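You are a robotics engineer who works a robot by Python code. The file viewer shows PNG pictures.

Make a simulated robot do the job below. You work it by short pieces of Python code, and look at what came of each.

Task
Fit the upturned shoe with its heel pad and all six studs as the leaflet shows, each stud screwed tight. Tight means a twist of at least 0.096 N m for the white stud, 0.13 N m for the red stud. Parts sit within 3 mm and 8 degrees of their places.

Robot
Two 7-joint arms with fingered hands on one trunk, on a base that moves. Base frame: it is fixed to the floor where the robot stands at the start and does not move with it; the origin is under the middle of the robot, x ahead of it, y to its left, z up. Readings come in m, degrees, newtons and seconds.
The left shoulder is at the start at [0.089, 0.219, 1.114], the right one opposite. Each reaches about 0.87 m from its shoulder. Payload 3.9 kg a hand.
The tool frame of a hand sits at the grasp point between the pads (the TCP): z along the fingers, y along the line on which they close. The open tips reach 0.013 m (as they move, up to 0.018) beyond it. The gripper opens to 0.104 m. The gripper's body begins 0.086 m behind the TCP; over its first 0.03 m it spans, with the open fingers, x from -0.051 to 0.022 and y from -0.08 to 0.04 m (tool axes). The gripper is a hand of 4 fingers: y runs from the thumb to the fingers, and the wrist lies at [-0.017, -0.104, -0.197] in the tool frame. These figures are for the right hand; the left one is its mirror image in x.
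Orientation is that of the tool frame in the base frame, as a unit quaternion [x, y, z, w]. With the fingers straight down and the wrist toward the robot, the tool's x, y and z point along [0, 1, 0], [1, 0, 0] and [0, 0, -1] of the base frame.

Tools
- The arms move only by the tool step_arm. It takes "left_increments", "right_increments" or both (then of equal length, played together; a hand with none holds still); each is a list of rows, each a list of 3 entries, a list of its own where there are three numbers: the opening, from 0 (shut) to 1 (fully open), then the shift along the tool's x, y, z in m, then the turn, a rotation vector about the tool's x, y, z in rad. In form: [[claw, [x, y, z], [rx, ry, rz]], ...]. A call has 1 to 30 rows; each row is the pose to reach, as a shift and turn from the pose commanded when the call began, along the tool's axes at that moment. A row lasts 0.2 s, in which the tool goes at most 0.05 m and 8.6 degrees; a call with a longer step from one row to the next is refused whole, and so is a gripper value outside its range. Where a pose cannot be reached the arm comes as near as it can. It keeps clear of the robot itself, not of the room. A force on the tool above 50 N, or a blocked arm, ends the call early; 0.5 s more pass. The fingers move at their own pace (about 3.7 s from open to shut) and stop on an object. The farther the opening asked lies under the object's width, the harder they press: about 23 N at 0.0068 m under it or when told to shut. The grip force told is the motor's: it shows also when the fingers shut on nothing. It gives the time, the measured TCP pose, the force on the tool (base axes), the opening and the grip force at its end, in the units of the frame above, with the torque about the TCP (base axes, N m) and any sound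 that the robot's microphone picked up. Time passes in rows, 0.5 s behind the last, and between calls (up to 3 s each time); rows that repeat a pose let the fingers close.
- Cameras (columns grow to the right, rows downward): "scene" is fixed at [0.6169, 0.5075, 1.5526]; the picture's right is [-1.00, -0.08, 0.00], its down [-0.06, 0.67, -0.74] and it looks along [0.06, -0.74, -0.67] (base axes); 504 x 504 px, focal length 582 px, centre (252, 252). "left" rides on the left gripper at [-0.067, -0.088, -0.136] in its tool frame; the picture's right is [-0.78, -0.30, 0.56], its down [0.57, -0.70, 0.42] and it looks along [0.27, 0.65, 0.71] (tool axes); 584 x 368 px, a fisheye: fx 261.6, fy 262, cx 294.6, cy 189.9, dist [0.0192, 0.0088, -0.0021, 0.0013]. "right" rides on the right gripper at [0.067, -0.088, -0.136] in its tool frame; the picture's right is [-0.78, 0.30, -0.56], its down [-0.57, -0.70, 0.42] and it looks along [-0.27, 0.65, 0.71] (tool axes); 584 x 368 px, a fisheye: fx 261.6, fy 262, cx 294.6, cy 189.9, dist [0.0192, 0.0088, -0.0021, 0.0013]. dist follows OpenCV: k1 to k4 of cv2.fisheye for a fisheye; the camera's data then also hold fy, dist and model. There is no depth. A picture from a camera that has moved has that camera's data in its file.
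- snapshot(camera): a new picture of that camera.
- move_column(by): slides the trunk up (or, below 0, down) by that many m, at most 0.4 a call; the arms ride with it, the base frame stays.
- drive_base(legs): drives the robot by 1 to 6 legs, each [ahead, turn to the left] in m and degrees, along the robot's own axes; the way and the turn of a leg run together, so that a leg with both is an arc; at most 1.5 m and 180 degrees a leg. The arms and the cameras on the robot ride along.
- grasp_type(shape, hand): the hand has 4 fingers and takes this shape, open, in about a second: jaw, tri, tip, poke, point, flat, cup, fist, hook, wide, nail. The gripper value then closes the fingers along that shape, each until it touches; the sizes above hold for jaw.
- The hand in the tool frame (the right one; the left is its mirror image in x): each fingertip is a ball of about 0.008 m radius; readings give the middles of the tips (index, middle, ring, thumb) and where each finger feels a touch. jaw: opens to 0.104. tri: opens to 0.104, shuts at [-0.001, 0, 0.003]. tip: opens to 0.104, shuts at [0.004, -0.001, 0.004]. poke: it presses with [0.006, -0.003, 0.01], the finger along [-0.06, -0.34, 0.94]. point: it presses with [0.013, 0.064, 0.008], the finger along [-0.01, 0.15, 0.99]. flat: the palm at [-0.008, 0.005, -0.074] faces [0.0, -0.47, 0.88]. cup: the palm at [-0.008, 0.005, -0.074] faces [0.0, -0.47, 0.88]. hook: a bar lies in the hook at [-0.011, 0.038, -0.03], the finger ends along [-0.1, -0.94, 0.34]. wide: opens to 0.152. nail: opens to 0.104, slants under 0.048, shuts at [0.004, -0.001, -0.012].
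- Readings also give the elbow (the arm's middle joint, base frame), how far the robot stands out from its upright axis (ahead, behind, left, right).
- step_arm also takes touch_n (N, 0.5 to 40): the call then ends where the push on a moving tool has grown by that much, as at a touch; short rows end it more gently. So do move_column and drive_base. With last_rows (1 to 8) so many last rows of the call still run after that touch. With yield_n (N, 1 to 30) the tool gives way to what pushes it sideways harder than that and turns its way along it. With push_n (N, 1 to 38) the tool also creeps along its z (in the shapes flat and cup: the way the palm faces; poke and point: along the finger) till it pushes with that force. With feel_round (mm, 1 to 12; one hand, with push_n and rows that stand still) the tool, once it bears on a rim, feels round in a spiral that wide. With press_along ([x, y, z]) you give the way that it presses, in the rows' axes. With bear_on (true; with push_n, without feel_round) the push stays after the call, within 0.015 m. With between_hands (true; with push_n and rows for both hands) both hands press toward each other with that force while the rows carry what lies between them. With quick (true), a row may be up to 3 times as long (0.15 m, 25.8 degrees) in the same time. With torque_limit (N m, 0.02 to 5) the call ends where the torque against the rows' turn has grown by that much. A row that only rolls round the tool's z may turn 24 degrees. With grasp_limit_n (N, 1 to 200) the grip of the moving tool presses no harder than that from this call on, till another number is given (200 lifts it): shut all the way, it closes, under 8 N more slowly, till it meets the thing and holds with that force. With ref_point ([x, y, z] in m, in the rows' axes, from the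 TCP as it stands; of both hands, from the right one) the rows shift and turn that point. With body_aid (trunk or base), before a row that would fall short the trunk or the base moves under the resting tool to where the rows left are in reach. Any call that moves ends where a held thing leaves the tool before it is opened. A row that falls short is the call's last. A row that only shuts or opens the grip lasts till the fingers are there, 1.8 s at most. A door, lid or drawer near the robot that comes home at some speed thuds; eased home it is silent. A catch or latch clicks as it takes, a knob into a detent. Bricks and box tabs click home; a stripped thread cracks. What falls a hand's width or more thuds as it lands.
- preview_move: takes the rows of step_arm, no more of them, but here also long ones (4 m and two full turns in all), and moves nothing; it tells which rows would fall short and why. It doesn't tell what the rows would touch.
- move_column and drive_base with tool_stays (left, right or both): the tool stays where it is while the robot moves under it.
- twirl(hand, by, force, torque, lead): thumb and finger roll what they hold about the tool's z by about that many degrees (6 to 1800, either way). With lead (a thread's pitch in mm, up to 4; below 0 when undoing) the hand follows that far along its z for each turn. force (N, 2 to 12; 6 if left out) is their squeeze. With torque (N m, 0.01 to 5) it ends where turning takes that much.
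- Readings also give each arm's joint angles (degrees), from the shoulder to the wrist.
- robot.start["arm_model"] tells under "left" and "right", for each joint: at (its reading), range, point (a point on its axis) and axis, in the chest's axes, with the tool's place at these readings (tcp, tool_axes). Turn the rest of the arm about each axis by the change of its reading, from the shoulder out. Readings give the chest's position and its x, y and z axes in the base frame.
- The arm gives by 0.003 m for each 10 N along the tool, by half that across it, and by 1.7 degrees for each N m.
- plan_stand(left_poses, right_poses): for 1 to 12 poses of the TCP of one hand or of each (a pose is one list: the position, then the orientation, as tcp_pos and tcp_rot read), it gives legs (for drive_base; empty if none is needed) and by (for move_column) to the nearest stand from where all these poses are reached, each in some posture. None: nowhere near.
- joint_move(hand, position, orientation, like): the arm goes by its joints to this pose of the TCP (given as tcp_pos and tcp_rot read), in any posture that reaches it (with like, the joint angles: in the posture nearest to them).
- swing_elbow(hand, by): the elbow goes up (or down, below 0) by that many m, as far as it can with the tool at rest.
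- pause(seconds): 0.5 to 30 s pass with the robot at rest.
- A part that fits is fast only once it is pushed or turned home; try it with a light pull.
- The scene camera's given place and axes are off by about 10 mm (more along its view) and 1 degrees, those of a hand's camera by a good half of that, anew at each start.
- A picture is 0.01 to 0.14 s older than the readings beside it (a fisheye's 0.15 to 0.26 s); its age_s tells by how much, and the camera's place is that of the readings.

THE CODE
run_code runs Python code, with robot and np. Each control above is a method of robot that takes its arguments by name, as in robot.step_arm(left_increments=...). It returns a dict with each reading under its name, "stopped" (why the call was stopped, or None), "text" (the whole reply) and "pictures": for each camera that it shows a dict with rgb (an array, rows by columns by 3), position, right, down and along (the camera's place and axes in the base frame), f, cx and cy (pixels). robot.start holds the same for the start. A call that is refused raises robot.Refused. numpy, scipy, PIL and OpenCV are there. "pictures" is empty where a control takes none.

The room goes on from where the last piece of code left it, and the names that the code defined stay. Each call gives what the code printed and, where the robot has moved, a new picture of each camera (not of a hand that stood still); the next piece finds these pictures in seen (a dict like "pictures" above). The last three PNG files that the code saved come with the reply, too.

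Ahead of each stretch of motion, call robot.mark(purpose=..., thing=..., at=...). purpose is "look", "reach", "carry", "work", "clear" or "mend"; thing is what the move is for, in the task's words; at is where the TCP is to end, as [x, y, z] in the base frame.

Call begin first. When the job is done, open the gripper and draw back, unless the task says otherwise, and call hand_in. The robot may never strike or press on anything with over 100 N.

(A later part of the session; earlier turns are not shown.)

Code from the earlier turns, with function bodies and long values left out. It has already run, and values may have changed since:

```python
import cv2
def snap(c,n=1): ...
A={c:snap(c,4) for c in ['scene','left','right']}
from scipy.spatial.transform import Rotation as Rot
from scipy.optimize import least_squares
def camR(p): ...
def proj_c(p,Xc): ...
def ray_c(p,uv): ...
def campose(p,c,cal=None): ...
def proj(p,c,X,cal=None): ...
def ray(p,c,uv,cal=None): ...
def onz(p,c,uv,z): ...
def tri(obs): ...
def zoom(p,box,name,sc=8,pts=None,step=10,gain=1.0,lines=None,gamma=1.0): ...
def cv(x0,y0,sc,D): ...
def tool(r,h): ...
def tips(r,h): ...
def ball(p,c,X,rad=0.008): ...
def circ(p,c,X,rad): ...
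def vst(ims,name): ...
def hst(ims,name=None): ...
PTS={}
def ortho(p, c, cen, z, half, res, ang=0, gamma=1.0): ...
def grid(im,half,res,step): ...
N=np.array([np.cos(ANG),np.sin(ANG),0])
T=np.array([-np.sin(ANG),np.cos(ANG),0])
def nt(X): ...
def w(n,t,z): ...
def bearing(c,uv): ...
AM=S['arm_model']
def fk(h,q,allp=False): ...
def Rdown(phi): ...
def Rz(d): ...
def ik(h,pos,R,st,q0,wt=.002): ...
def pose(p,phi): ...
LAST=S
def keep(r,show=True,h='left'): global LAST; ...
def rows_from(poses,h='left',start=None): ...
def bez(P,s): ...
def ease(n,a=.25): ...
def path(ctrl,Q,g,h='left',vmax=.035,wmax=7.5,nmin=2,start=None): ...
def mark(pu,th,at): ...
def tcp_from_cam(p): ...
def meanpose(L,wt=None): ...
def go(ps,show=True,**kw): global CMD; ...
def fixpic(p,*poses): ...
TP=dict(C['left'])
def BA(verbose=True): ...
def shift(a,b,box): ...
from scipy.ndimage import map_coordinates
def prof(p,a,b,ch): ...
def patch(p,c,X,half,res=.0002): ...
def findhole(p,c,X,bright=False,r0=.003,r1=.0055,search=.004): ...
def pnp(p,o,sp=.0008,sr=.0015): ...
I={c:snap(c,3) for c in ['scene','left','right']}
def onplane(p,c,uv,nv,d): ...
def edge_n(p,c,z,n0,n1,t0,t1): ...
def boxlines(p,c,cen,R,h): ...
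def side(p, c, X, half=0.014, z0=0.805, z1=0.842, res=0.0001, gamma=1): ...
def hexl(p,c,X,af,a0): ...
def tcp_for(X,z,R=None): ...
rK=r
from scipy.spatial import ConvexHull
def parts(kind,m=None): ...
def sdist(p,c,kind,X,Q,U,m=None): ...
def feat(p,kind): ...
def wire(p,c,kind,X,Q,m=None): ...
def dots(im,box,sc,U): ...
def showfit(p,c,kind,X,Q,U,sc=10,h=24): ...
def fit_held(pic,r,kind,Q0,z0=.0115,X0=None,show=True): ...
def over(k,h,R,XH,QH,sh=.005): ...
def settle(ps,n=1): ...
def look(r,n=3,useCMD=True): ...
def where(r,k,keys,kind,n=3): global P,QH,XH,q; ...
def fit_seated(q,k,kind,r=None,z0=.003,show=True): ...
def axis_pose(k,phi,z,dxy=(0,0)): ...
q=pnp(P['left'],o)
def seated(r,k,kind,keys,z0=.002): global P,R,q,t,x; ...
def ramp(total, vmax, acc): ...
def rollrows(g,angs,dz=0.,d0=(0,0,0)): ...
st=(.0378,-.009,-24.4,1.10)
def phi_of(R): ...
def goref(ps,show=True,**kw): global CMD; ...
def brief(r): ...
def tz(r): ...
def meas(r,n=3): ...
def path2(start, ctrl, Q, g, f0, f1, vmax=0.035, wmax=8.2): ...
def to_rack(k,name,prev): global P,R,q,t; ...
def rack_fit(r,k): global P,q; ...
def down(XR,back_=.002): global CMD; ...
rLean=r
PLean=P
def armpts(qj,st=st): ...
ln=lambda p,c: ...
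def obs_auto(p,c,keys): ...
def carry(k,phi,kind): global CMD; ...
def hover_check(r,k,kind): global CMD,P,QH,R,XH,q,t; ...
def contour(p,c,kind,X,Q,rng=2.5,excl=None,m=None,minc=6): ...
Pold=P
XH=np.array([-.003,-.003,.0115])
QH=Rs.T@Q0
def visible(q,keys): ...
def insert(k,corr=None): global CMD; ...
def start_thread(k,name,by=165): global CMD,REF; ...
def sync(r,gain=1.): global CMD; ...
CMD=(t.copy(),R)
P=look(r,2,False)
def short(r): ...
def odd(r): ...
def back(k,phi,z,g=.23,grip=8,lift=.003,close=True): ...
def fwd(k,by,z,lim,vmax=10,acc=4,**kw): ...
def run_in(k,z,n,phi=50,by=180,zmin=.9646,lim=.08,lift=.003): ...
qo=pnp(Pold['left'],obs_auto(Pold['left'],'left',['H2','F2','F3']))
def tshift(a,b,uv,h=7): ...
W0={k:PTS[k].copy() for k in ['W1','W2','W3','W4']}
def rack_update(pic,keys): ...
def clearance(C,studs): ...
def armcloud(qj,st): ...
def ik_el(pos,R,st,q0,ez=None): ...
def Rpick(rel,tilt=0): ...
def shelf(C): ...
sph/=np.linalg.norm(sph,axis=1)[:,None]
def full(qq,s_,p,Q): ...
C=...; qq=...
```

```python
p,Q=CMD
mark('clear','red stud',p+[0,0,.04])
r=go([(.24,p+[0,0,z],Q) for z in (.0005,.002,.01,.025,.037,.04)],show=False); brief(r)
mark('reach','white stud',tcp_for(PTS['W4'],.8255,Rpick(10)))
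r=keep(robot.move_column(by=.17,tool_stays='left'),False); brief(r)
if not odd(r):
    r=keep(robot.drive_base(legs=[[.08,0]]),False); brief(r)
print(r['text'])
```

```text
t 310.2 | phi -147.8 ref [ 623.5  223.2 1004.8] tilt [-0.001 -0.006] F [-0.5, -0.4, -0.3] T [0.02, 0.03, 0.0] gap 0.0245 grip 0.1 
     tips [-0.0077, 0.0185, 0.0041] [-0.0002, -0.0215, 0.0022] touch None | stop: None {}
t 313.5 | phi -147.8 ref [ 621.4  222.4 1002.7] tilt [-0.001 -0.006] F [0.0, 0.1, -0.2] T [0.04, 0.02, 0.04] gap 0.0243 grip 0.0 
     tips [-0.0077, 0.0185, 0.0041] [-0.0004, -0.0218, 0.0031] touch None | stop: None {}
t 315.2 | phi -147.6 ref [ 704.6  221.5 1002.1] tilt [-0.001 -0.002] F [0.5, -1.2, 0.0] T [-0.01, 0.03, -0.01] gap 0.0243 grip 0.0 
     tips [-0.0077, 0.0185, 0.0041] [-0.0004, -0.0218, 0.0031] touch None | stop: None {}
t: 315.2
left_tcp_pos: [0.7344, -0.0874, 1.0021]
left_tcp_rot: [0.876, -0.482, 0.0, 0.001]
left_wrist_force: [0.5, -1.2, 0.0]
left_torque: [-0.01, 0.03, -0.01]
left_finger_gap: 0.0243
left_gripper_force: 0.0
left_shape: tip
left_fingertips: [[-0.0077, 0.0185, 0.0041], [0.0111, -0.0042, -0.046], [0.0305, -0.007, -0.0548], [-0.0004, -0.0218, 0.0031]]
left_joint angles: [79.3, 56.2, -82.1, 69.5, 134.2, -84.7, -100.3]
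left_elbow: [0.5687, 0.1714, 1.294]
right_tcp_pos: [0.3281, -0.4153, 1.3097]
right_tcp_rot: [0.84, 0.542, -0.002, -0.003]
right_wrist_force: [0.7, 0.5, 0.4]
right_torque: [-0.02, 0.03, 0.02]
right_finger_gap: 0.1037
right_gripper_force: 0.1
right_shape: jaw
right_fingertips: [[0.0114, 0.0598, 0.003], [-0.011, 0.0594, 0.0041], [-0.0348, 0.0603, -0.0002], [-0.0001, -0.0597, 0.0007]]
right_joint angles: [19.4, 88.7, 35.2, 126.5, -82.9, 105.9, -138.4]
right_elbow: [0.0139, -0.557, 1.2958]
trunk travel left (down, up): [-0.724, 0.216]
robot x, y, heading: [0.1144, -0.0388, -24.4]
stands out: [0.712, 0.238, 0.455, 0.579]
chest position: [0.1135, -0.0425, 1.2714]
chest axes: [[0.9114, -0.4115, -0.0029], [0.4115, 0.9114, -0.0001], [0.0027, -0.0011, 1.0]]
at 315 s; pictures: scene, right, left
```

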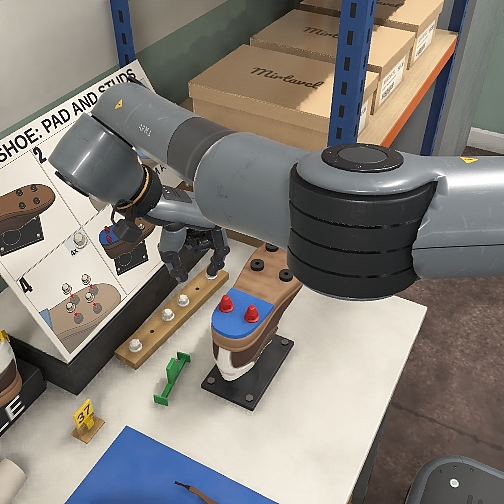

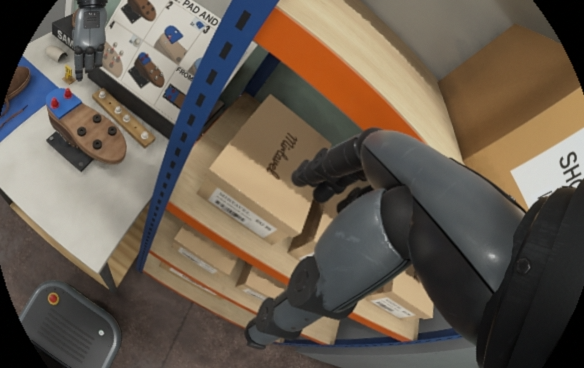

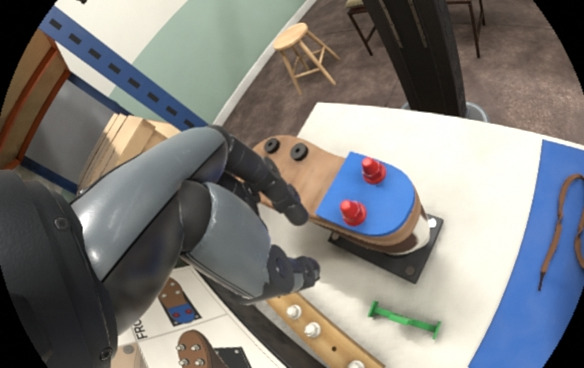

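```python
st=(.1135,-.0415,-24.4,1.27)
t,R=tool(r,'left'); CMD=meanpose([(t,R),tcp_from_cam(seen['left'])])
Rs=Rpick(10,-1); Q0=Rz(-23.9+90-5.8); DONE=['H1','H2']; FREE=['F1','F2','F3','F4','b1','b2']
hov=tcp_for(PTS['W4'],.860)-.002*N
ps=path2(CMD,[w(.77,.16,1.02),hov+[0,0,.17]-.01*N,hov+[0,0,.09]-.003*N,hov+[0,0,.003]],Rs,.23,.0,.68)+[(.23,hov+[0,0,.0005],Rs),(.23,hov,Rs)]
pv=robot.preview_move(left_increments=rows_from(ps,start=CMD)); print(len(ps),pv['text'][:60])
def room(r,X):
    p=tcp_for(X,.8255); q0_=np.array(r['left_joint angles']); C=Rz(st[2]); c=np.array([st[0],st[1],st[3]])
    a0,B0_=fk('left',q0_); t,R=tool(r,'left'); pp=a0+C.T@(p-t); Rt=C.T@Rs
    s=least_squares(lambda qj:np.r_[fk('left',qj)[0]-pp,.3*Rot.from_matrix(fk('left',qj)[1]@Rt.T).as_rotvec(),1e-5*(qj-q0_)],q0_)
    Cc=full(s.x,st,p,Rs); print('posture',q0_,'->',s.x.round(0),'clearance',clearance(Cc,DONE),'shelf',shelf(Cc),'fk err',((c+C@a0-t)*1e3).round(1)); return clearance(Cc,DONE)[0]
if 'every row' in pv['text']:
    r=go(ps,show=False); brief(r); XR=rack_fit(r,'W4'); room(r,XR)
```

```text
24 every row is in reach
left fingertips at the last pose, as n
t 320.3 | phi -13.9 ref [786.1  58.6 865.5] tilt [-0.017  0.002] F [0.1, 0.2, 0.4] T [0.02, -0.01, 0.0] gap 0.0243 grip 0.0 
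     tips [-0.0077, 0.0185, 0.0041] [0.0004, -0.0207, 0.0032] touch None | stop: None {}
tcp-cmd [-2.3  2.2  2.1]
W4 offset nt mm [-0.1  0.6  0. ] rms 0.29 80
posture [  85.4   31.2 -117.9   80.3   48.   -45.6  109.6] -> [  81.   26. -119.   72.   47.  -43.  110.] clearance (0.01, 'F2') shelf 0.048 fk err [ 2.5 -3.2 -0.4]
at 320 s; pictures: scene, right, left, a.png
```

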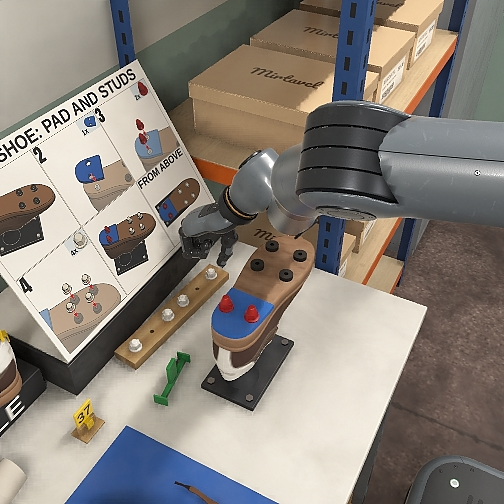

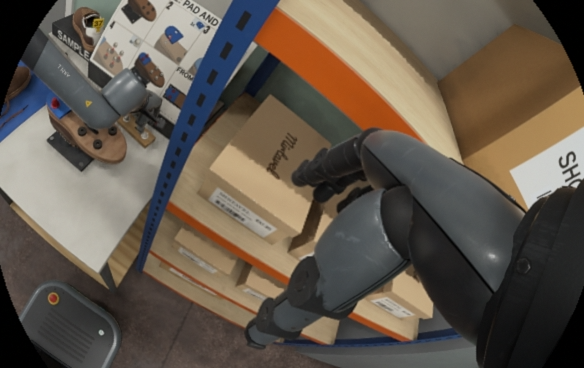

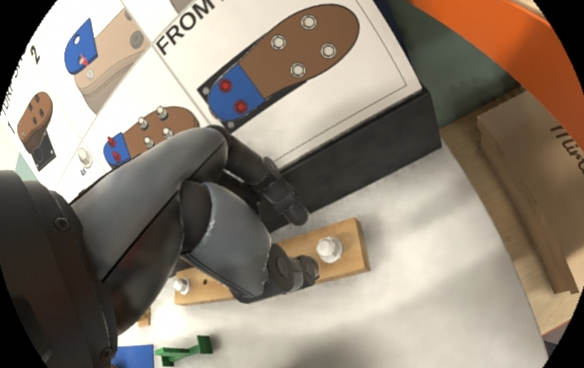

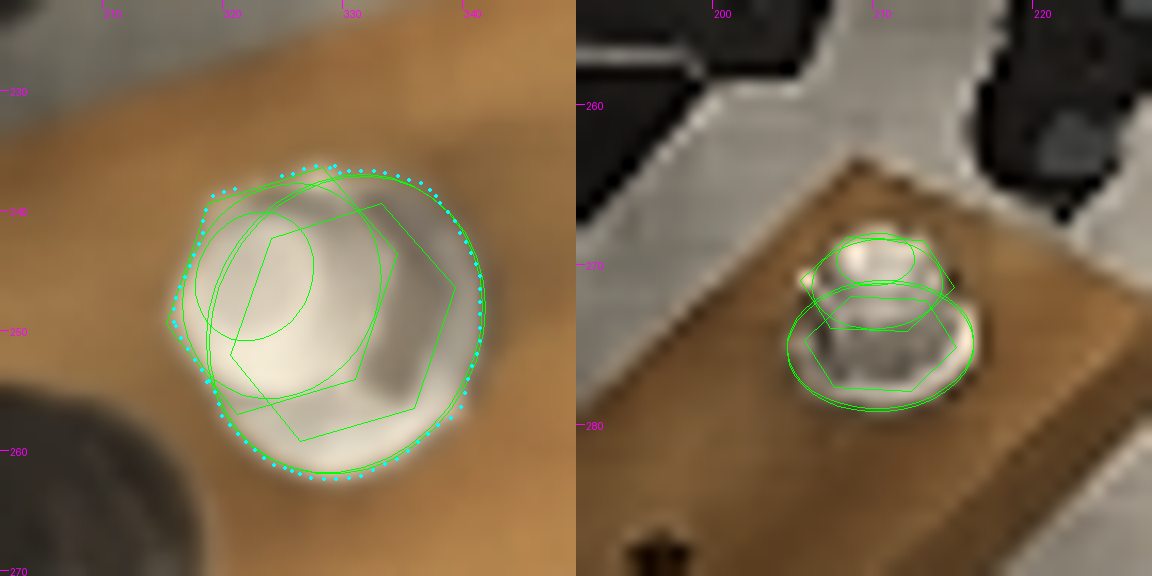

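```python
PIN=np.array([-.004,-.0012,.0036])
def down(XR,z=.8252):
    global CMD
    t,R=q['tcp']; CMD=(t.copy(),meanpose([(t,R),(t,R),(t,R),CMD])[1])
    g1=tcp_for(XR,.838); g0=tcp_for(XR,z)
    ps=path([g1],Rs,.23,vmax=.012,start=CMD)+[(.23,g1+(g0-g1)*s,Rs) for s in (.35,.65,.88,1,1)]
    r=go(ps,show=False,touch_n=2); brief(r); return r
r=down(XR); XR2=rack_fit(r,'W4'); t,R=q['tcp']; print('stud in tool',(R.T@(np.r_[XR2[:2],.825]-t)*1e3).round(1))
```

```text
t 322.8 | phi -14.0 ref [791.8  55.9 828.9] tilt [-0.019  0.011] F [0.5, 0.3, 0.5] T [-0.04, -0.02, -0.01] gap 0.0243 grip 0.0 
     tips [-0.0077, 0.0185, 0.0041] [0.0004, -0.0207, 0.0032] touch [[-0.0121, 0.0187, 0.0135], None, None, None] | stop: stopped in row 8 (left hand): the force on the tool changed by as much as was asked; the commanded pose now lies on the row's line, as far along as the tool got {}
tcp-cmd [-0.1 -1.7  0.9]
W4 offset nt mm [ 0.3 -0.8  0. ] rms 0.37 69
stud in tool [-3.8 -1.3  4.6]
at 323 s; pictures: scene, left, a.png
```

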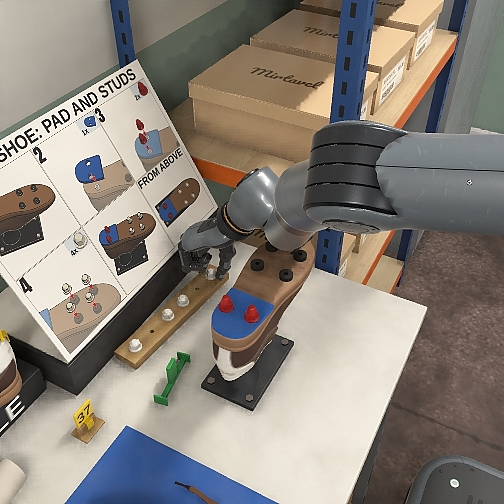

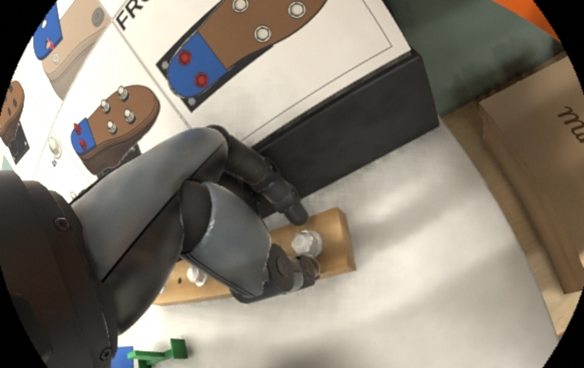

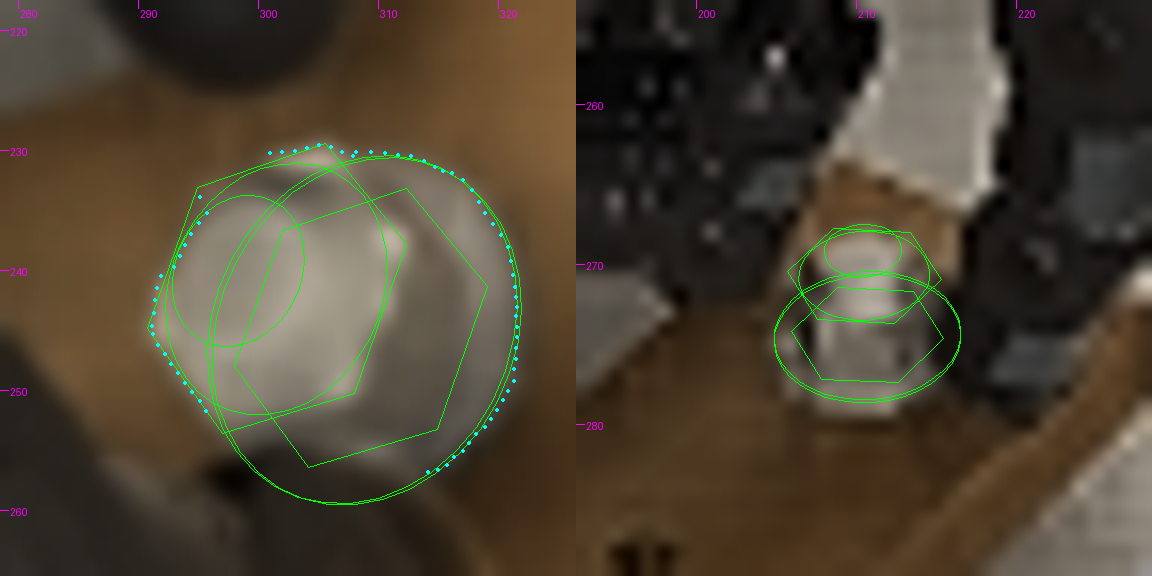

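```python
def grab(dest,phi,up=.0008,d=(0,0,0)):
    global CMD,P,XH,QH
    t,R=q['tcp']; CMD=(t.copy(),Rs); p=t+[0,0,up]+Rs@np.array(d)
    r=go(([(.23,p,Rs)] if np.linalg.norm(p-t)>1e-6 else [])+[(0.,p,Rs),(0.,p,Rs)],show=False,grasp_limit_n=8); brief(r)
    if r['left_gripper_force']>3:
        mark('carry','white stud',axis_pose(dest,phi,.967)[0])
        r=go([(0.,CMD[0]+[0,0,z],Rs) for z in [.002,.006,.013,.021,.027]],show=False); brief(r)
        P=look(r); XH,QH,im=fit_held(P['left'],r,'W',Rs.T@Q0,z0=.0125); hst([im,zoom(P['left'],(270,205,342,277),None,8,gamma=.8)],'a.png')
    return r
r=grab('F3',25)
```

```text
t 324.7 | phi -14.0 ref [791.8  55.7 829.9] tilt [-0.019  0.011] F [-0.18, -0.37, -0.05] T [-0.01, -0.02, -0.01] gap 0.0128 grip 7.8 
     tips [-0.0078, 0.0107, 0.0042] [0.0012, -0.0141, 0.0015] touch [[-0.0066, 0.0067, 0.0045], None, None, [-0.0006, -0.008, 0.0021]] | stop: None {}
t 326.2 | phi -14.0 ref [793.6  55.9 858.3] tilt [-0.018  0.014] F [0.5, -0.1, -0.4] T [-0.01, -0.01, 0.04] gap 0.0122 grip 8.2 
     tips [-0.0075, 0.0118, 0.0038] [0.001, -0.0145, 0.0027] touch [[-0.0048, 0.0075, 0.0043], None, None, [-0.0019, -0.0081, 0.0035]] | stop: None {}
held base [-4.2 -1.4 12.4] axis(down) [0.02  0.029 0.999] rot [-0.7  1.3 -1. ] sd [0.4 0.6 0.7] [2.9 3.3 3. ] rms 0.34 65 prior [-1.6 -0.4 -0.1]
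at 326 s; pictures: scene, left, a.png
```

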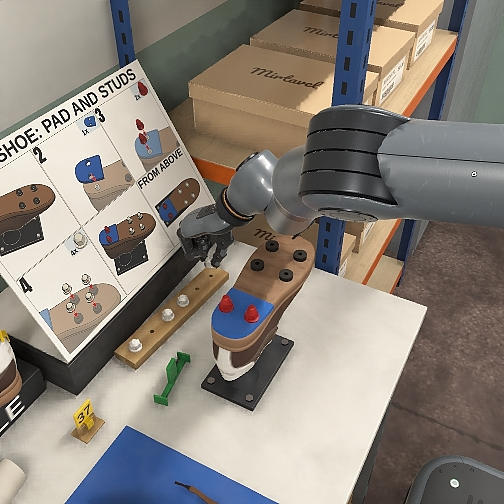

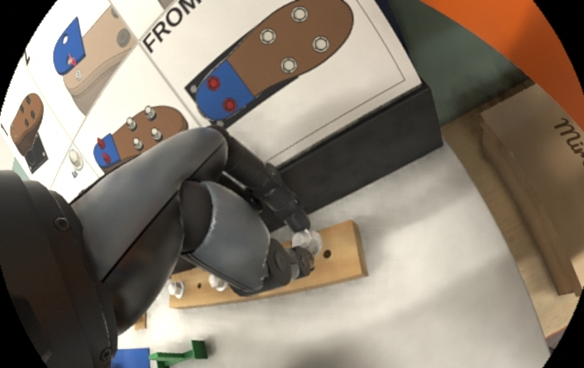

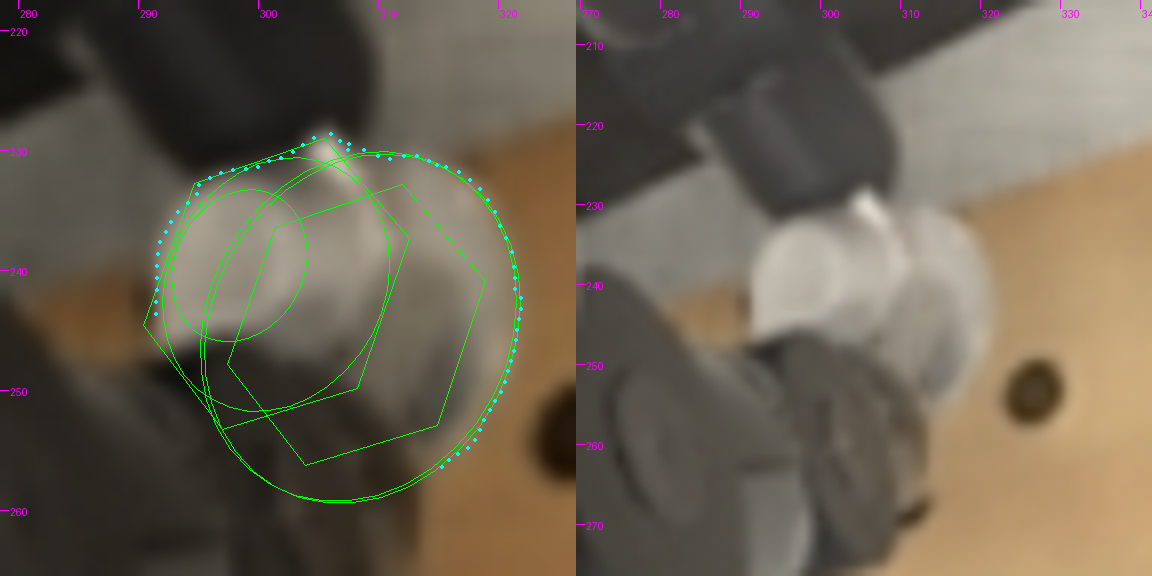

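```python
def carry(k,phi,kind):
    global CMD
    CMD=(P['left']['tcp'][0].copy(),meanpose([P['left']['tcp'],CMD])[1]); Q=Rdown(phi); tg=over(k,.019,Q,XH,QH)
    ps=path2(CMD,[[CMD[0][0],CMD[0][1],1.03],tg+.02*N+[0,0,.06],tg+[0,0,.006]],Q,0.,.2,.85,vmax=.03)+[(0.,tg+[0,0,z],Q) for z in (.002,.0004,0)]
    r=go(ps,show=False); brief(r); return r
def finddisc(p,c,X,search=.005):
    # top face of a black socket: hole rim plus outer rim
    a,W=patch(p,c,X,.018); g=a.mean(-1); gx=cv2.Sobel(g,-1,1,0,ksize=5); gy=cv2.Sobel(g,-1,0,1,ksize=5); return gx,gy,W
r=carry('F3',25,'W'); hover_check(r,'F3','W')
```

```text
t 329.4 | phi 24.9 ref [617.6 119.7 982.3] tilt [-0.003  0.007] F [-0.5, -0.3, 0.9] T [-0.01, -0.02, 0.01] gap 0.0132 grip 7.4 
     tips [-0.0075, 0.0118, 0.0038] [-0.0002, -0.014, 0.0022] touch [[-0.0053, 0.0071, 0.0036], None, None, [-0.0013, -0.0081, 0.0018]] | stop: None {}
held base [-4.5 -2.5 11.8] axis(down) [ 0.002 -0.085  0.996] rot [ 6.6 -1.3  7.4] sd [0.4 0.6 0.8] [2.4 2.7 3.2] rms 0.45 57 prior [-1.  -0.9  0.3]
F1 [-1.9 -1.1] 42 ; F2 [-1.3 -0.9] 27 ; F4 [-1.3 -0.3] 18 x; 
pnp [1.07 0.69 0.86] [ 0.01 -0.02 -0.01] res px [-0.  -0.4 -0.1  0.2]
actual-cmd [ 0.2 -0.1 -0.1]
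tip off [-1.3 -1.1 13.5] world tilt [0.08  0.027]
at 329 s; pictures: scene, left, a.png, b.png
```

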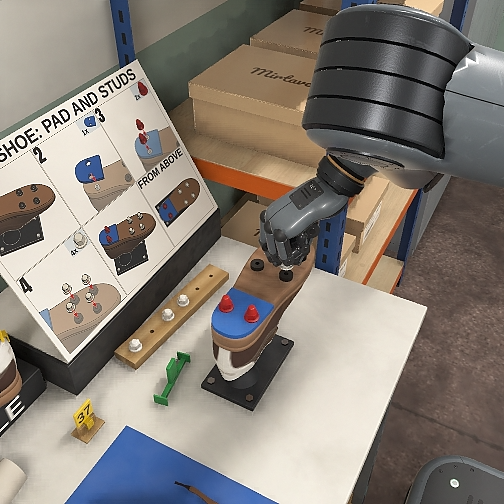

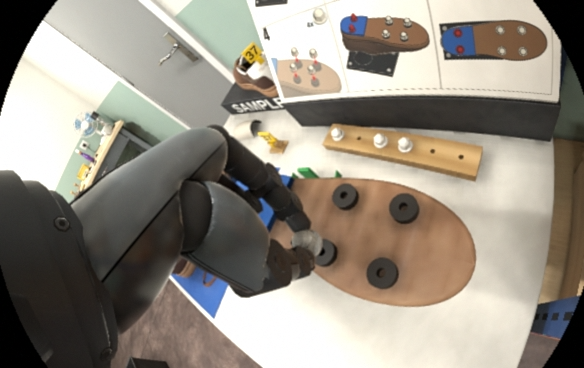

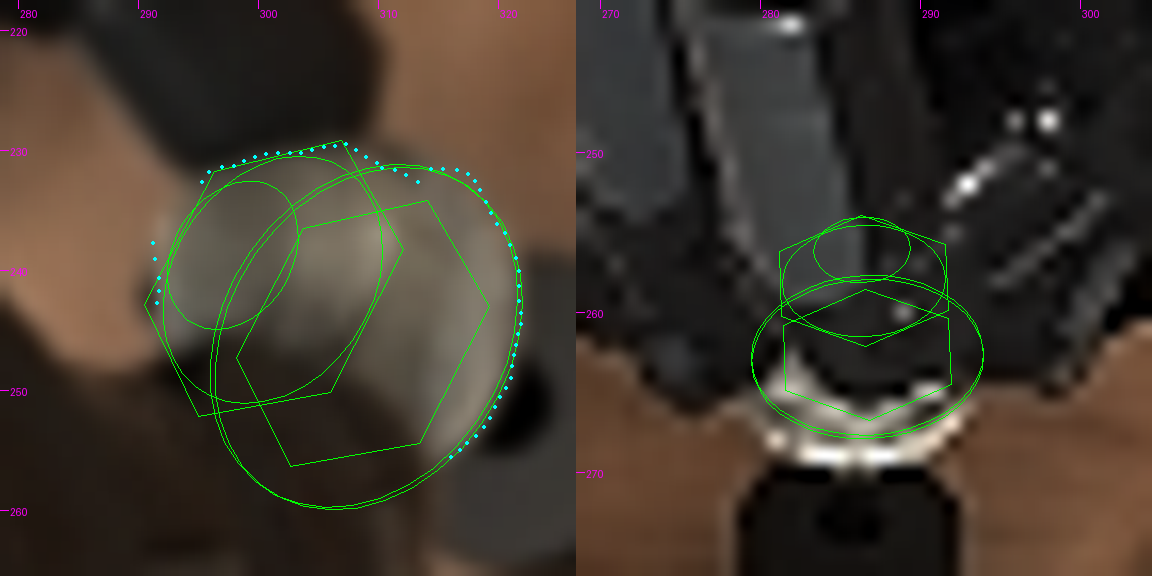

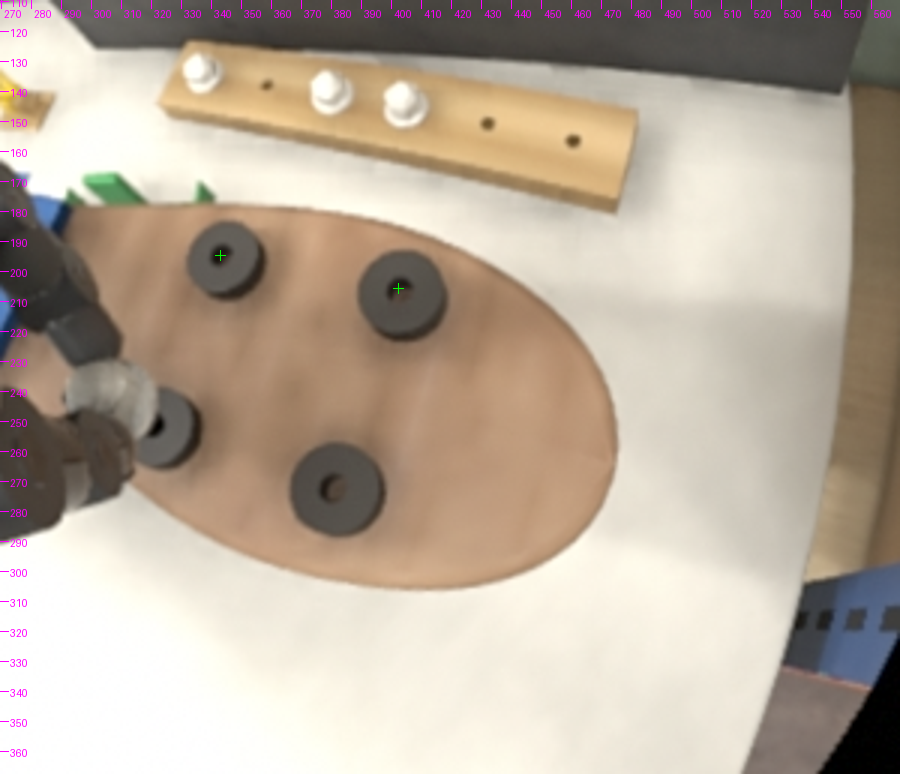

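```python
def findsock(p,c,X):
    th=np.linspace(0,2*np.pi,48,endpoint=False); g=p['rgb'][...,0].astype(np.float32); x=np.array([0,0,.0107])
    def hull(x):
        ring=np.c_[x[2]*np.cos(th)+x[0],x[2]*np.sin(th)+x[1],0*th]+X; uv=proj(p,c,np.r_[ring,ring-[0,0,.0058]]); return uv,ConvexHull(uv)
    for rng in (5,2.5):
        uv,h=hull(x); V=uv[h.vertices]; cen=V.mean(0); U=[]; s=np.arange(-rng,rng,.1)
        for u in V:
            n=(u-cen)/np.linalg.norm(u-cen); Pp=u+s[:,None]*n; d=np.gradient(map_coordinates(g,[Pp[:,1],Pp[:,0]],order=3,prefilter=False,mode='nearest'),.1); i=d.argmax()
            if 0<i<len(s)-1 and d[i]>8: U.append(Pp[i])
        if len(U)<20: return X,9,0
        U=np.array(U)
        def f(x): e=hull(x)[1].equations; return np.r_[(U@e[:,:2].T+e[:,2]).max(1)/.3,(x[2]-.0107)/.0003]
        so=least_squares(f,x,x_scale=.001,loss='cauchy'); x=so.x
    return X+[x[0],x[1],0],float(np.median(np.abs(so.fun))*.3),x[2]
def obs_auto(p,c,keys):
    o={}
    for k in keys:
        if k[0]=='F': X,s,rad=findsock(p,c,PTS[k]); good=s<.25; s=round(s,2)
        else: X,s=findhole(p,c,PTS[k],True,.0055,.008,.005); good=s>40; s=round(float(s))
        good=good and np.linalg.norm(X-PTS[k])<.0048
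        if good: o[k]=tuple(proj(p,c,X)[0])
        print(k,((X-PTS[k])*1e3).round(1)[:2],s,'' if good else 'x',end='; ')
    print(); return o
def fit_held(pic,r,kind,Q0,z0=.0125,X0=None,st_=.025):
    p=dict(TP); p['rgb']=pic['rgb']; ft=np.array(r['left_fingertips']); mid=(ft[0]+ft[3])/2
    tb=proj(p,'left',ft[3])[0]
    def excl(u):
        a=tb; b=tb+np.array([-30,-6.]); s=np.clip((u-a)@(b-a)/((b-a)@(b-a)),0,1); return np.linalg.norm(u-a-s*(b-a))<14.5
    x=np.r_[mid+Q0[:,2]*(z0-mid[2])/Q0[2,2] if X0 is None else X0,0,0,0]
    Qf=lambda x:Rot.from_rotvec(x[3:]).as_matrix()@Q0
    for rng in (3,2,1.5):
        U=contour(p,'left',kind,x[:3],Qf(x),rng,excl)
        def f(x):
            Q=Qf(x); a=Q[:,2]; c=x[:3]+a*(mid[2]-x[2])/a[2]
            return np.r_[sdist(p,'left',kind,x[:3],Q,U)/.8,(c-mid)[:2]/.0007,(x[2]-z0)/.001,x[3:5]/st_,x[5]/.2]
        s=least_squares(f,x,x_scale=[.001]*3+[.05]*3,loss='soft_l1'); x=s.x
    Q=Qf(x)
    print('held base',(x[:3]*1e3).round(1),'axis(down)',(-Q[:,2]).round(3),'rot',np.degrees(x[3:]).round(1),'rms',(np.std(s.fun[:-6])*.8).round(2),len(U),'prior',s.fun[-6:-3].round(1))
    return x[:3],Q,showfit(p,'left',kind,x[:3],Q,U,12)
obs_auto(I['left'],'left',['F1','F2','F3','F4','b1','b2'])
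QH=Rs.T@Q0; hover_check(r,'F3','W'); print(r['left_joint angles'],nt(r['left_elbow']))
```

```text
F1 [-0.1 -0.3] 0.1 ; F2 [-0.1 -0.3] 0.21 ; F3 [ 0.  -0.1] 0.1 ; F4 [-0.  -0.2] 0.13 ; b1 [ 0.3 -0.7] 79 ; b2 [ 0.3 -0.9] 57 ; 
held base [-4.2 -1.3 12.8] axis(down) [0.006 0.005 1.   ] rot [0.7 0.6 6. ] rms 0.4 54 prior [-0.6 -0.4  0.3]
F1 [-2.2 -1.4] 0.15 ; F2 [-2.1 -1.2] 0.16 ; F4 [-1.5 -1.2] 0.14 ; 
pnp [1.36 0.85 1.22] [-0.01 -0.02  0.02] res px [-0.  -0.2 -0.2 -0.1  0.   0.1]
actual-cmd [0.5 0.1 0.3]
tip off [ 0.4  0.1 12.9] world tilt [-0.    -0.014]
[100.5, 51.1, -114.5, 127.2, 63.2, -84.1, 150.0] [0.46326267 0.34496649 1.3661    ]
at 329 s; pictures: a.png, b.png
```

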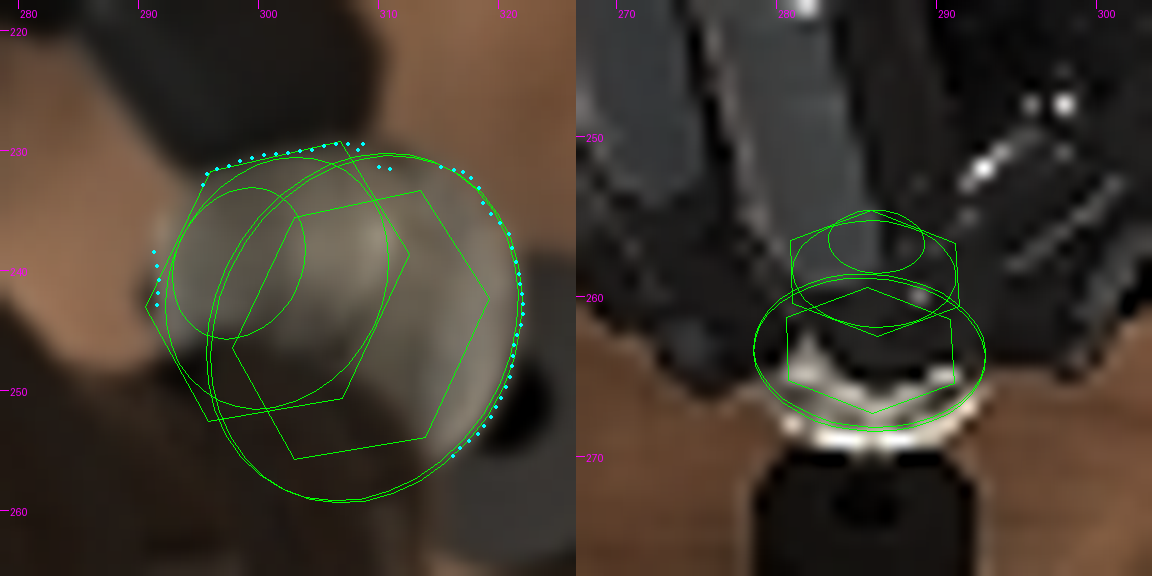

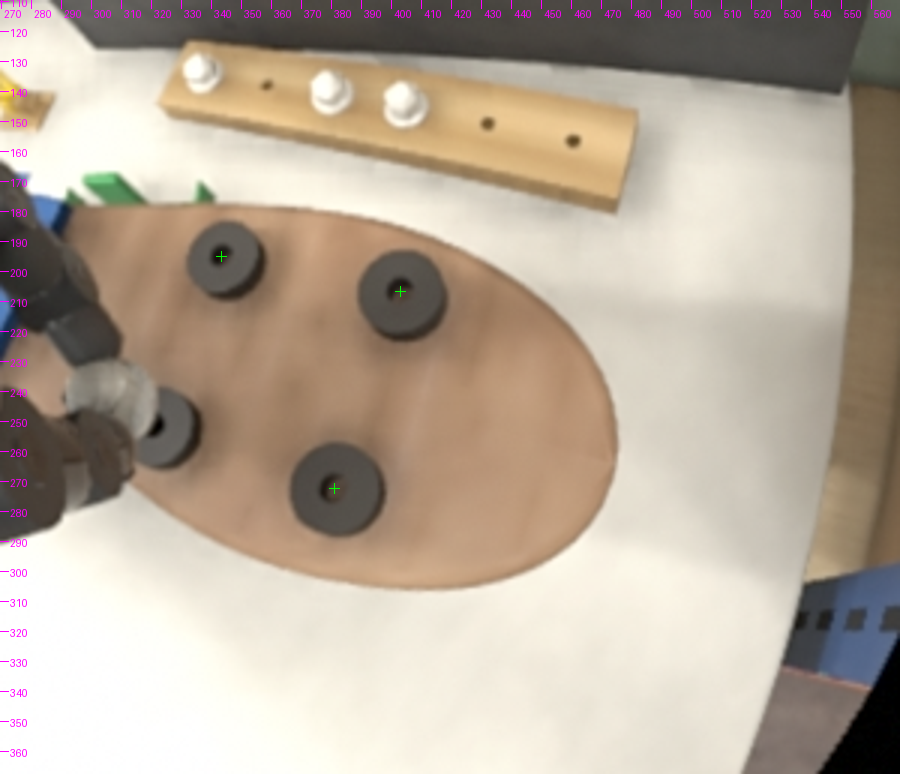

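```python
r=insert('F3')
t,R=where(r,'F3',visible(q,['F1','F2','F4']),'W')
```

```text
t 331.4 | phi 24.9 ref [616.8 119.8 969.4] tilt [-0.003  0.007] F [-0.9, 0.4, -0.2] T [-0.02, -0.04, 0.01] gap 0.0134 grip 7.6 
     tips [-0.0079, 0.0104, 0.0025] [-0.0002, -0.014, 0.0022] touch [[-0.0062, 0.0062, 0.0044], None, None, [-0.0026, -0.0086, 0.0017]] | stop: stopped in row 8 (left hand): the force on the tool changed by as much as was asked; the commanded pose now lies on the row's line, as far along as the tool got {}
F1 [-1.9 -0.3] 0.15 ; F2 [-2.1 -0.6] 0.21 ; F4 [-2.  -0.3] 0.16 ; 
pnp [1.84 0.34 0.16] [-0.01 -0.01  0.04] res px [ 0.1  0.  -0.3 -0.1  0.1 -0.1]
held base [-4.  -1.9 12.6] axis(down) [ 0.016 -0.006  1.   ] rot [ 0.6  0.6 -5.2] rms 0.34 52 prior [-0.2  0.   0.1]
flange base vs socket (n,t,z) mm [-0.6 -0.2  5.4] tilt [ 0.022 -0.012  1.   ] tcp [ 0.6141 -0.1357  0.9694]
at 331 s; pictures: scene, left, a.png
```

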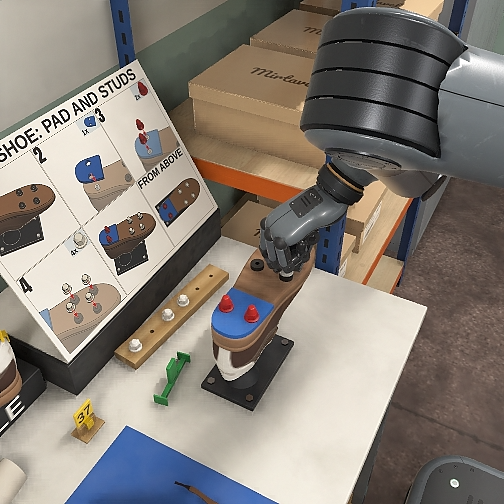

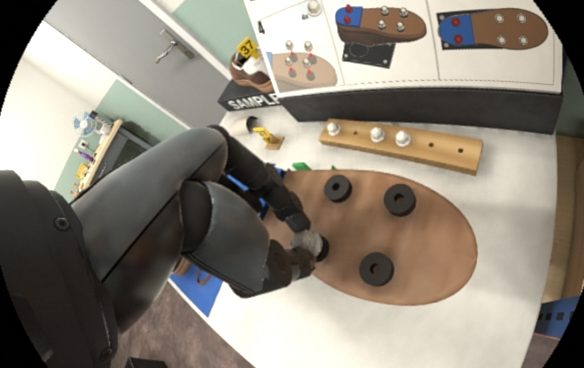

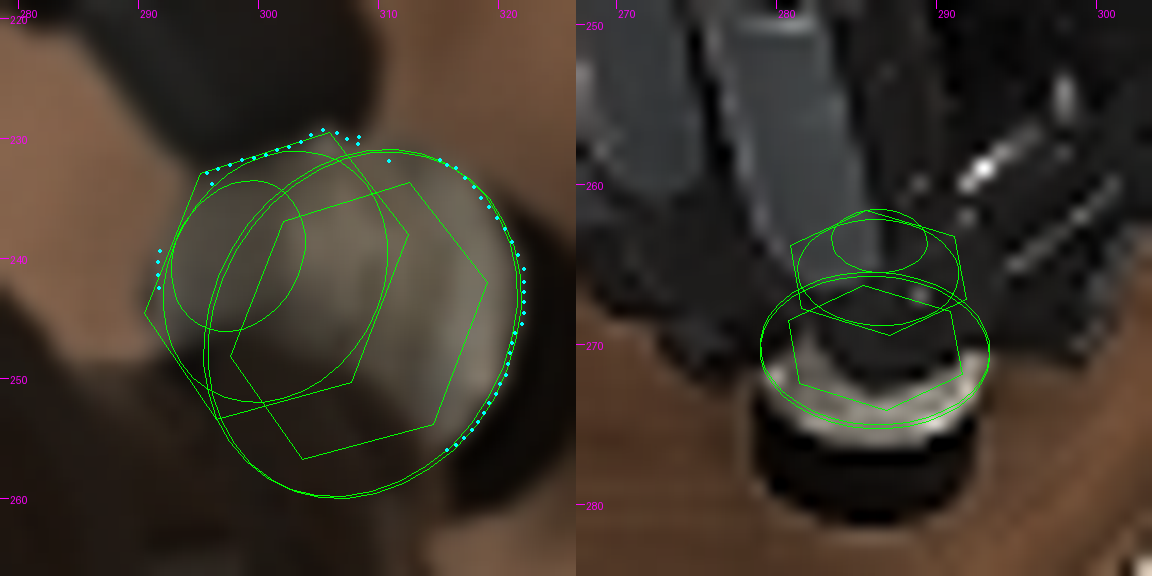

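```python
def start_thread(k,name,by=175):
    mark('work',name,axis_pose(k,-100,.9645)[0])
    ft=np.array(LAST['left_fingertips']); mid=(ft[0]+ft[3])/2; ref=np.r_[(mid[:2]+XH[:2])/2,0]
    r=robot.step_arm(left_increments=rollrows(0.,np.r_[0,ramp(by,11,4)]),push_n=2.5,ref_point=[float(v) for v in ref],torque_limit=.1); keep(r,False); short(r)
    if r['stopped']: return r
    a=snap('scene',1)
    r=robot.step_arm(left_increments=[[0.,[0,0,-z],[0,0,0]] for z in [.0012,.0023,.0023,.0023]]); keep(r,False); brief(r)
    u,v=proj(a,'scene',PTS[k])[0].round().astype(int)
    hst([zoom(p,(u-18,v-22,u+18,v+14),None,14,gamma=.8) for p in (a,snap('scene',1))],'c.png')
    return r
r=start_thread('F3','white stud')
P=look(r,1,False)
t,R=where(r,'F3',visible(P['left'],['F1','F2','F4','b1','b2']),'W')
```

```text
t 335.5 phi -150 ref [618.9 121.2 967.8] F [1.1, 0.3, 2.2] Tz -0.01 grip 8.0 touch [[-6.0, 6.0, 4.0], None, None, [-2.0, -9.0, 1.0]] | None 
t 336.4 | phi -150.0 ref [617.9 121.5 968. ] tilt [ 0. -0.] F [-0.04, -0.48, -1.51] T [-0.03, -0.02, -0.03] gap 0.014 grip 7.9 
     tips [-0.0079, 0.0104, 0.0025] [-0.0007, -0.0147, 0.0023] touch [[-0.0057, 0.0057, 0.0032], None, None, [-0.0019, -0.0079, 0.0018]] | stop: None {}

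Traceback (most recent call last):
  File "code42", line 6, in where
    P=look(r,n,False); o=obs_auto(P['left'],'left',keys); q=pnp(P['left'],o); t,R=q['tcp']
                                                            ~~~^^^^^^^^^^^^^
  File "code29", line 26, in pnp
    s=least_squares(lambda x:np.r_[((proj(mk(x),'left',X)-U)/.3).ravel(),x[:3]/sp,x[3:]/sr],np.zeros(6),x_scale=.001)
  File "code29", line 26, in <lambda>
    s=least_squares(lambda x:np.r_[((proj(mk(x),'left',X)-U)/.3).ravel(),x[:3]/sp,x[3:]/sr],np.zeros(6),x_scale=.001)
                                     ~~~~^^^^^^^^^^^^^^^^
  File "code3", line 27, in proj
    o,R=campose(p,c,cal); return proj_c(p,(np.atleast_2d(X)-o)@R)
                                           ~~~~~~~~~~~~~~~~^~
ValueError: operands could not be broadcast together with shapes (1,0) (3,)
at 336 s; pictures: scene, left, c.png
```

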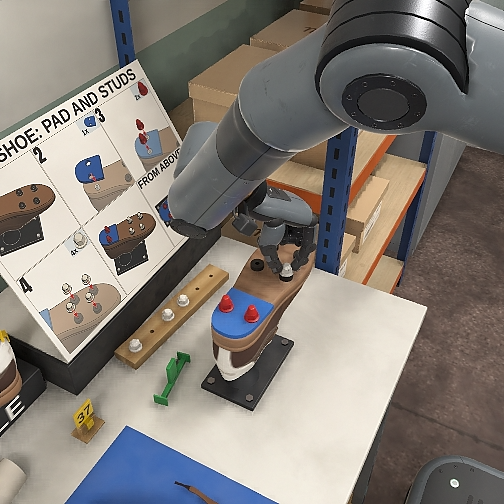

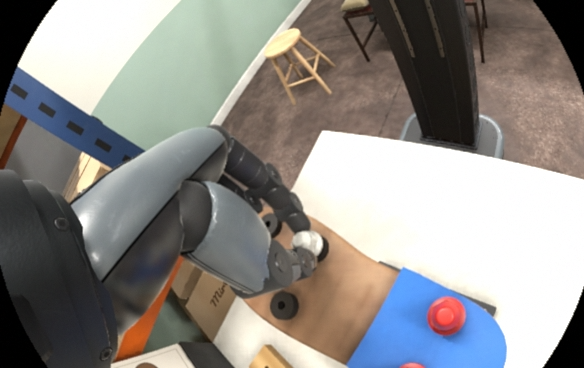

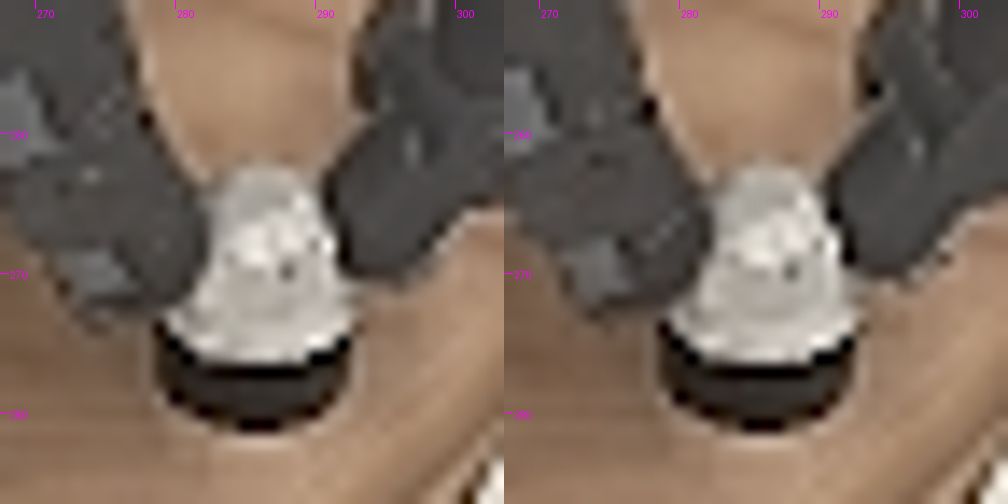

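```python
def scene_zoom(k,pics,name='c.png'):
    u,v=proj(A['scene'],'scene',PTS[k])[0].round().astype(int)
    hst([zoom(p,(u-12,v-16,u+12,v+12),None,10,gamma=.8) for p in pics],name)
def run_in(k,z,n,phi=28,by=180,zmin=.9637,lim=.06,lift=.003,grip=10):
    global PICS
    PICS=[snap('scene',1)]
    try:
        for i in range(n):
            r=back(k,phi,z,lift=lift,grip=grip)
            if odd(r) or r['left_gripper_force']<3: return r,z
            sync(r,.3); z=max(zmin,z-.00048*by/180)
            r=fwd(k,by,z,lim,vmax=11); PICS.append(snap('scene',1))
            if odd(r): return r,z
        return r,z
    finally: scene_zoom(k,PICS)
CMD=P['left']['tcp']; CMD=(CMD[0]+[0,0,.0005],CMD[1])
r,zc=run_in('F3',.967,6)
```

```text
t 341.4 phi 28 ref [618.8 120.4 967.5] F [-0.1, -0.6, 0.4] Tz 0.03 grip 4.1 touch [[-7.0, 5.0, 4.0], None, None, [-2.0, -10.0, 2.0]] | None 
t 345.6 phi -152 ref [618.2 121.3 966.9] F [-1.8, 1.7, 2.9] Tz 0.06 grip 9.6 touch [[-5.0, 5.0, 4.0], None, None, [-1.0, -9.0, 4.0]] | None 
t 350.2 phi 28 ref [618.9 120.5 968. ] F [0.8, -0.5, 0.2] Tz 0.03 grip 4.4 touch [[-6.0, 5.0, 4.0], None, None, [-2.0, -9.0, 3.0]] | None 
t 354.4 phi -152 ref [615.9 121.6 965.1] F [-3.1, -0.4, 0.0] Tz 0.04 grip 10.3 touch [[-6.0, 5.0, 4.0], None, None, [-2.0, -10.0, 2.0]] | None 
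t 359.1 phi 28 ref [617.5 120.2 965.3] F [1.3, -0.2, 0.5] Tz 0.04 grip 10.0 touch [[-6.0, 6.0, 4.0], None, None, [-1.0, -8.0, 2.0]] | None 
t 363.3 phi -152 ref [617.4 122.  965.3] F [-1.7, 1.5, 0.7] Tz 0.01 grip 10.0 touch [[-5.0, 6.0, 5.0], None, None, [-0.0, -7.0, 3.0]] | None 
t 367.8 phi 28 ref [618.5 119.3 965.6] F [-0.7, -0.3, 1.1] Tz -0.01 grip 7.6 touch [[-6.0, 5.0, 6.0], None, None, [0.0, -10.0, 3.0]] | None 
t 372.0 phi -152 ref [617.7 121.7 964.9] F [-3.1, 0.3, 1.0] Tz 0.02 grip 9.7 touch [[-6.0, 7.0, 5.0], None, None, [-1.0, -7.0, 3.0]] | None 
t 376.7 phi 28 ref [618.3 121.1 965.8] F [1.4, 0.8, 0.7] Tz 0.01 grip 4.9 touch [[-6.0, 6.0, 5.0], None, None, [-2.0, -10.0, 3.0]] | None 
t 380.9 phi -152 ref [617.9 121.7 964.3] F [-2.5, 0.1, 0.3] Tz 0.02 grip 10.2 touch [[-6.0, 6.0, 5.0], None, None, [-1.0, -9.0, 2.0]] | None 
t 385.6 phi 28 ref [619.  121.5 965.2] F [1.7, 0.3, -0.5] Tz 0.0 grip 4.8 touch [[-6.0, 5.0, 5.0], None, None, [-2.0, -11.0, 3.0]] | None 
t 390.0 phi -150 ref [616.8 120.6 964. ] F [-1.4, -2.6, 1.3] Tz 0.09 grip 9.7 touch [[-7.0, 5.0, 5.0], None, None, [-1.0, -10.0, 4.0]] | stopped in row 19 (left hand): the torque grew by the amount asked; the commanded pose is now the measured one
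at 390 s; pictures: scene, left, c.png
```

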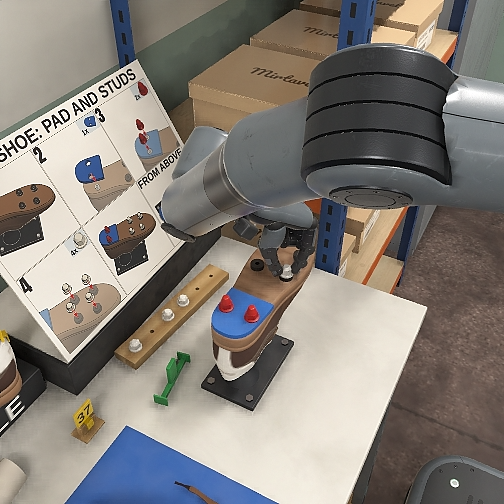

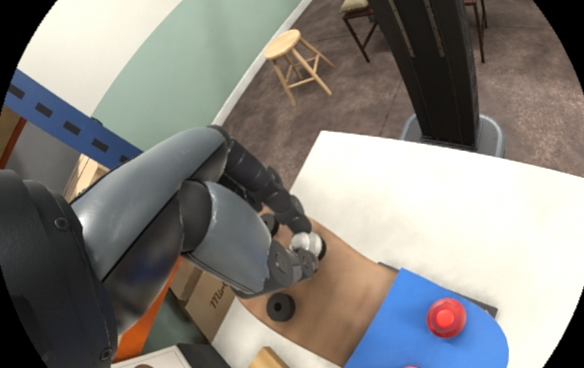

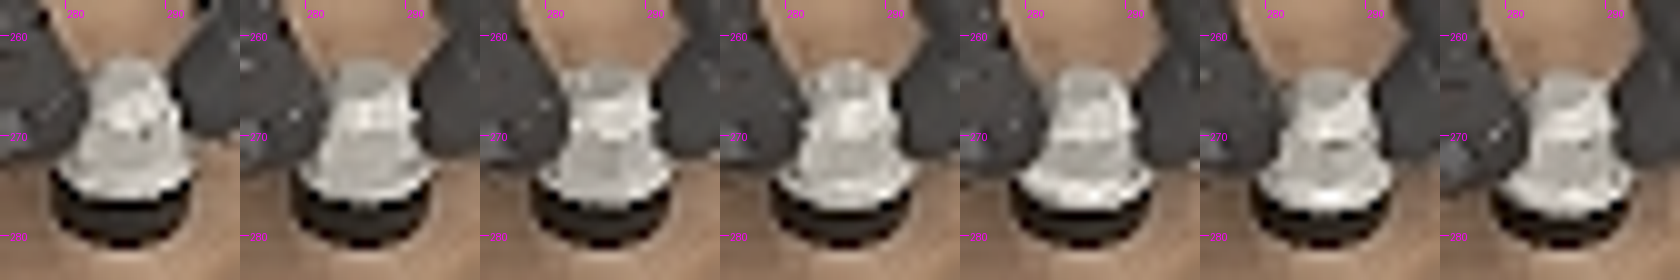

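```python
def tighten(k,target=.135,grip=16,z=.9637,by=16):
    pics=[snap('scene',1)]
    r=goref([(0.,*axis_pose(k,phi_of(CMD[1]),z))]*3,show=False,grasp_limit_n=grip); short(r)
    T0=meas(r,2); pics.append(snap('scene',1))
    if T0<target-.005:
        r=fwd(k,by,z,max(.03,target-T0),vmax=2,acc=2); T0=meas(r,3); pics.append(snap('scene',1))
    scene_zoom(k,pics); return r
r=tighten('F3')
```

```text
t 390.9 phi -150 ref [616.7 120.5 963.7] F [-2.5, -1.2, 1.9] Tz 0.12 grip 16.5 touch [[-7.0, 5.0, 6.0], None, None, [-1.0, -11.0, 4.0]] | None 
   torque about stud [0.108 0.099 0.081] mean 0.096 grip 15.7
t 393.9 phi -159 ref [617.  121.4 964.1] F [-0.9, -0.7, 0.9] Tz 0.15 grip 16.3 touch [[-7.0, 5.0, 4.0], None, None, [-1.0, -10.0, 3.0]] | stopped in row 6 (left hand): the torque grew by the amount asked; the commanded pose is now the measured one 
   torque about stud [0.146 0.105 0.138 0.176] mean 0.141 grip 15.8
at 395 s; pictures: scene, left, c.png
```

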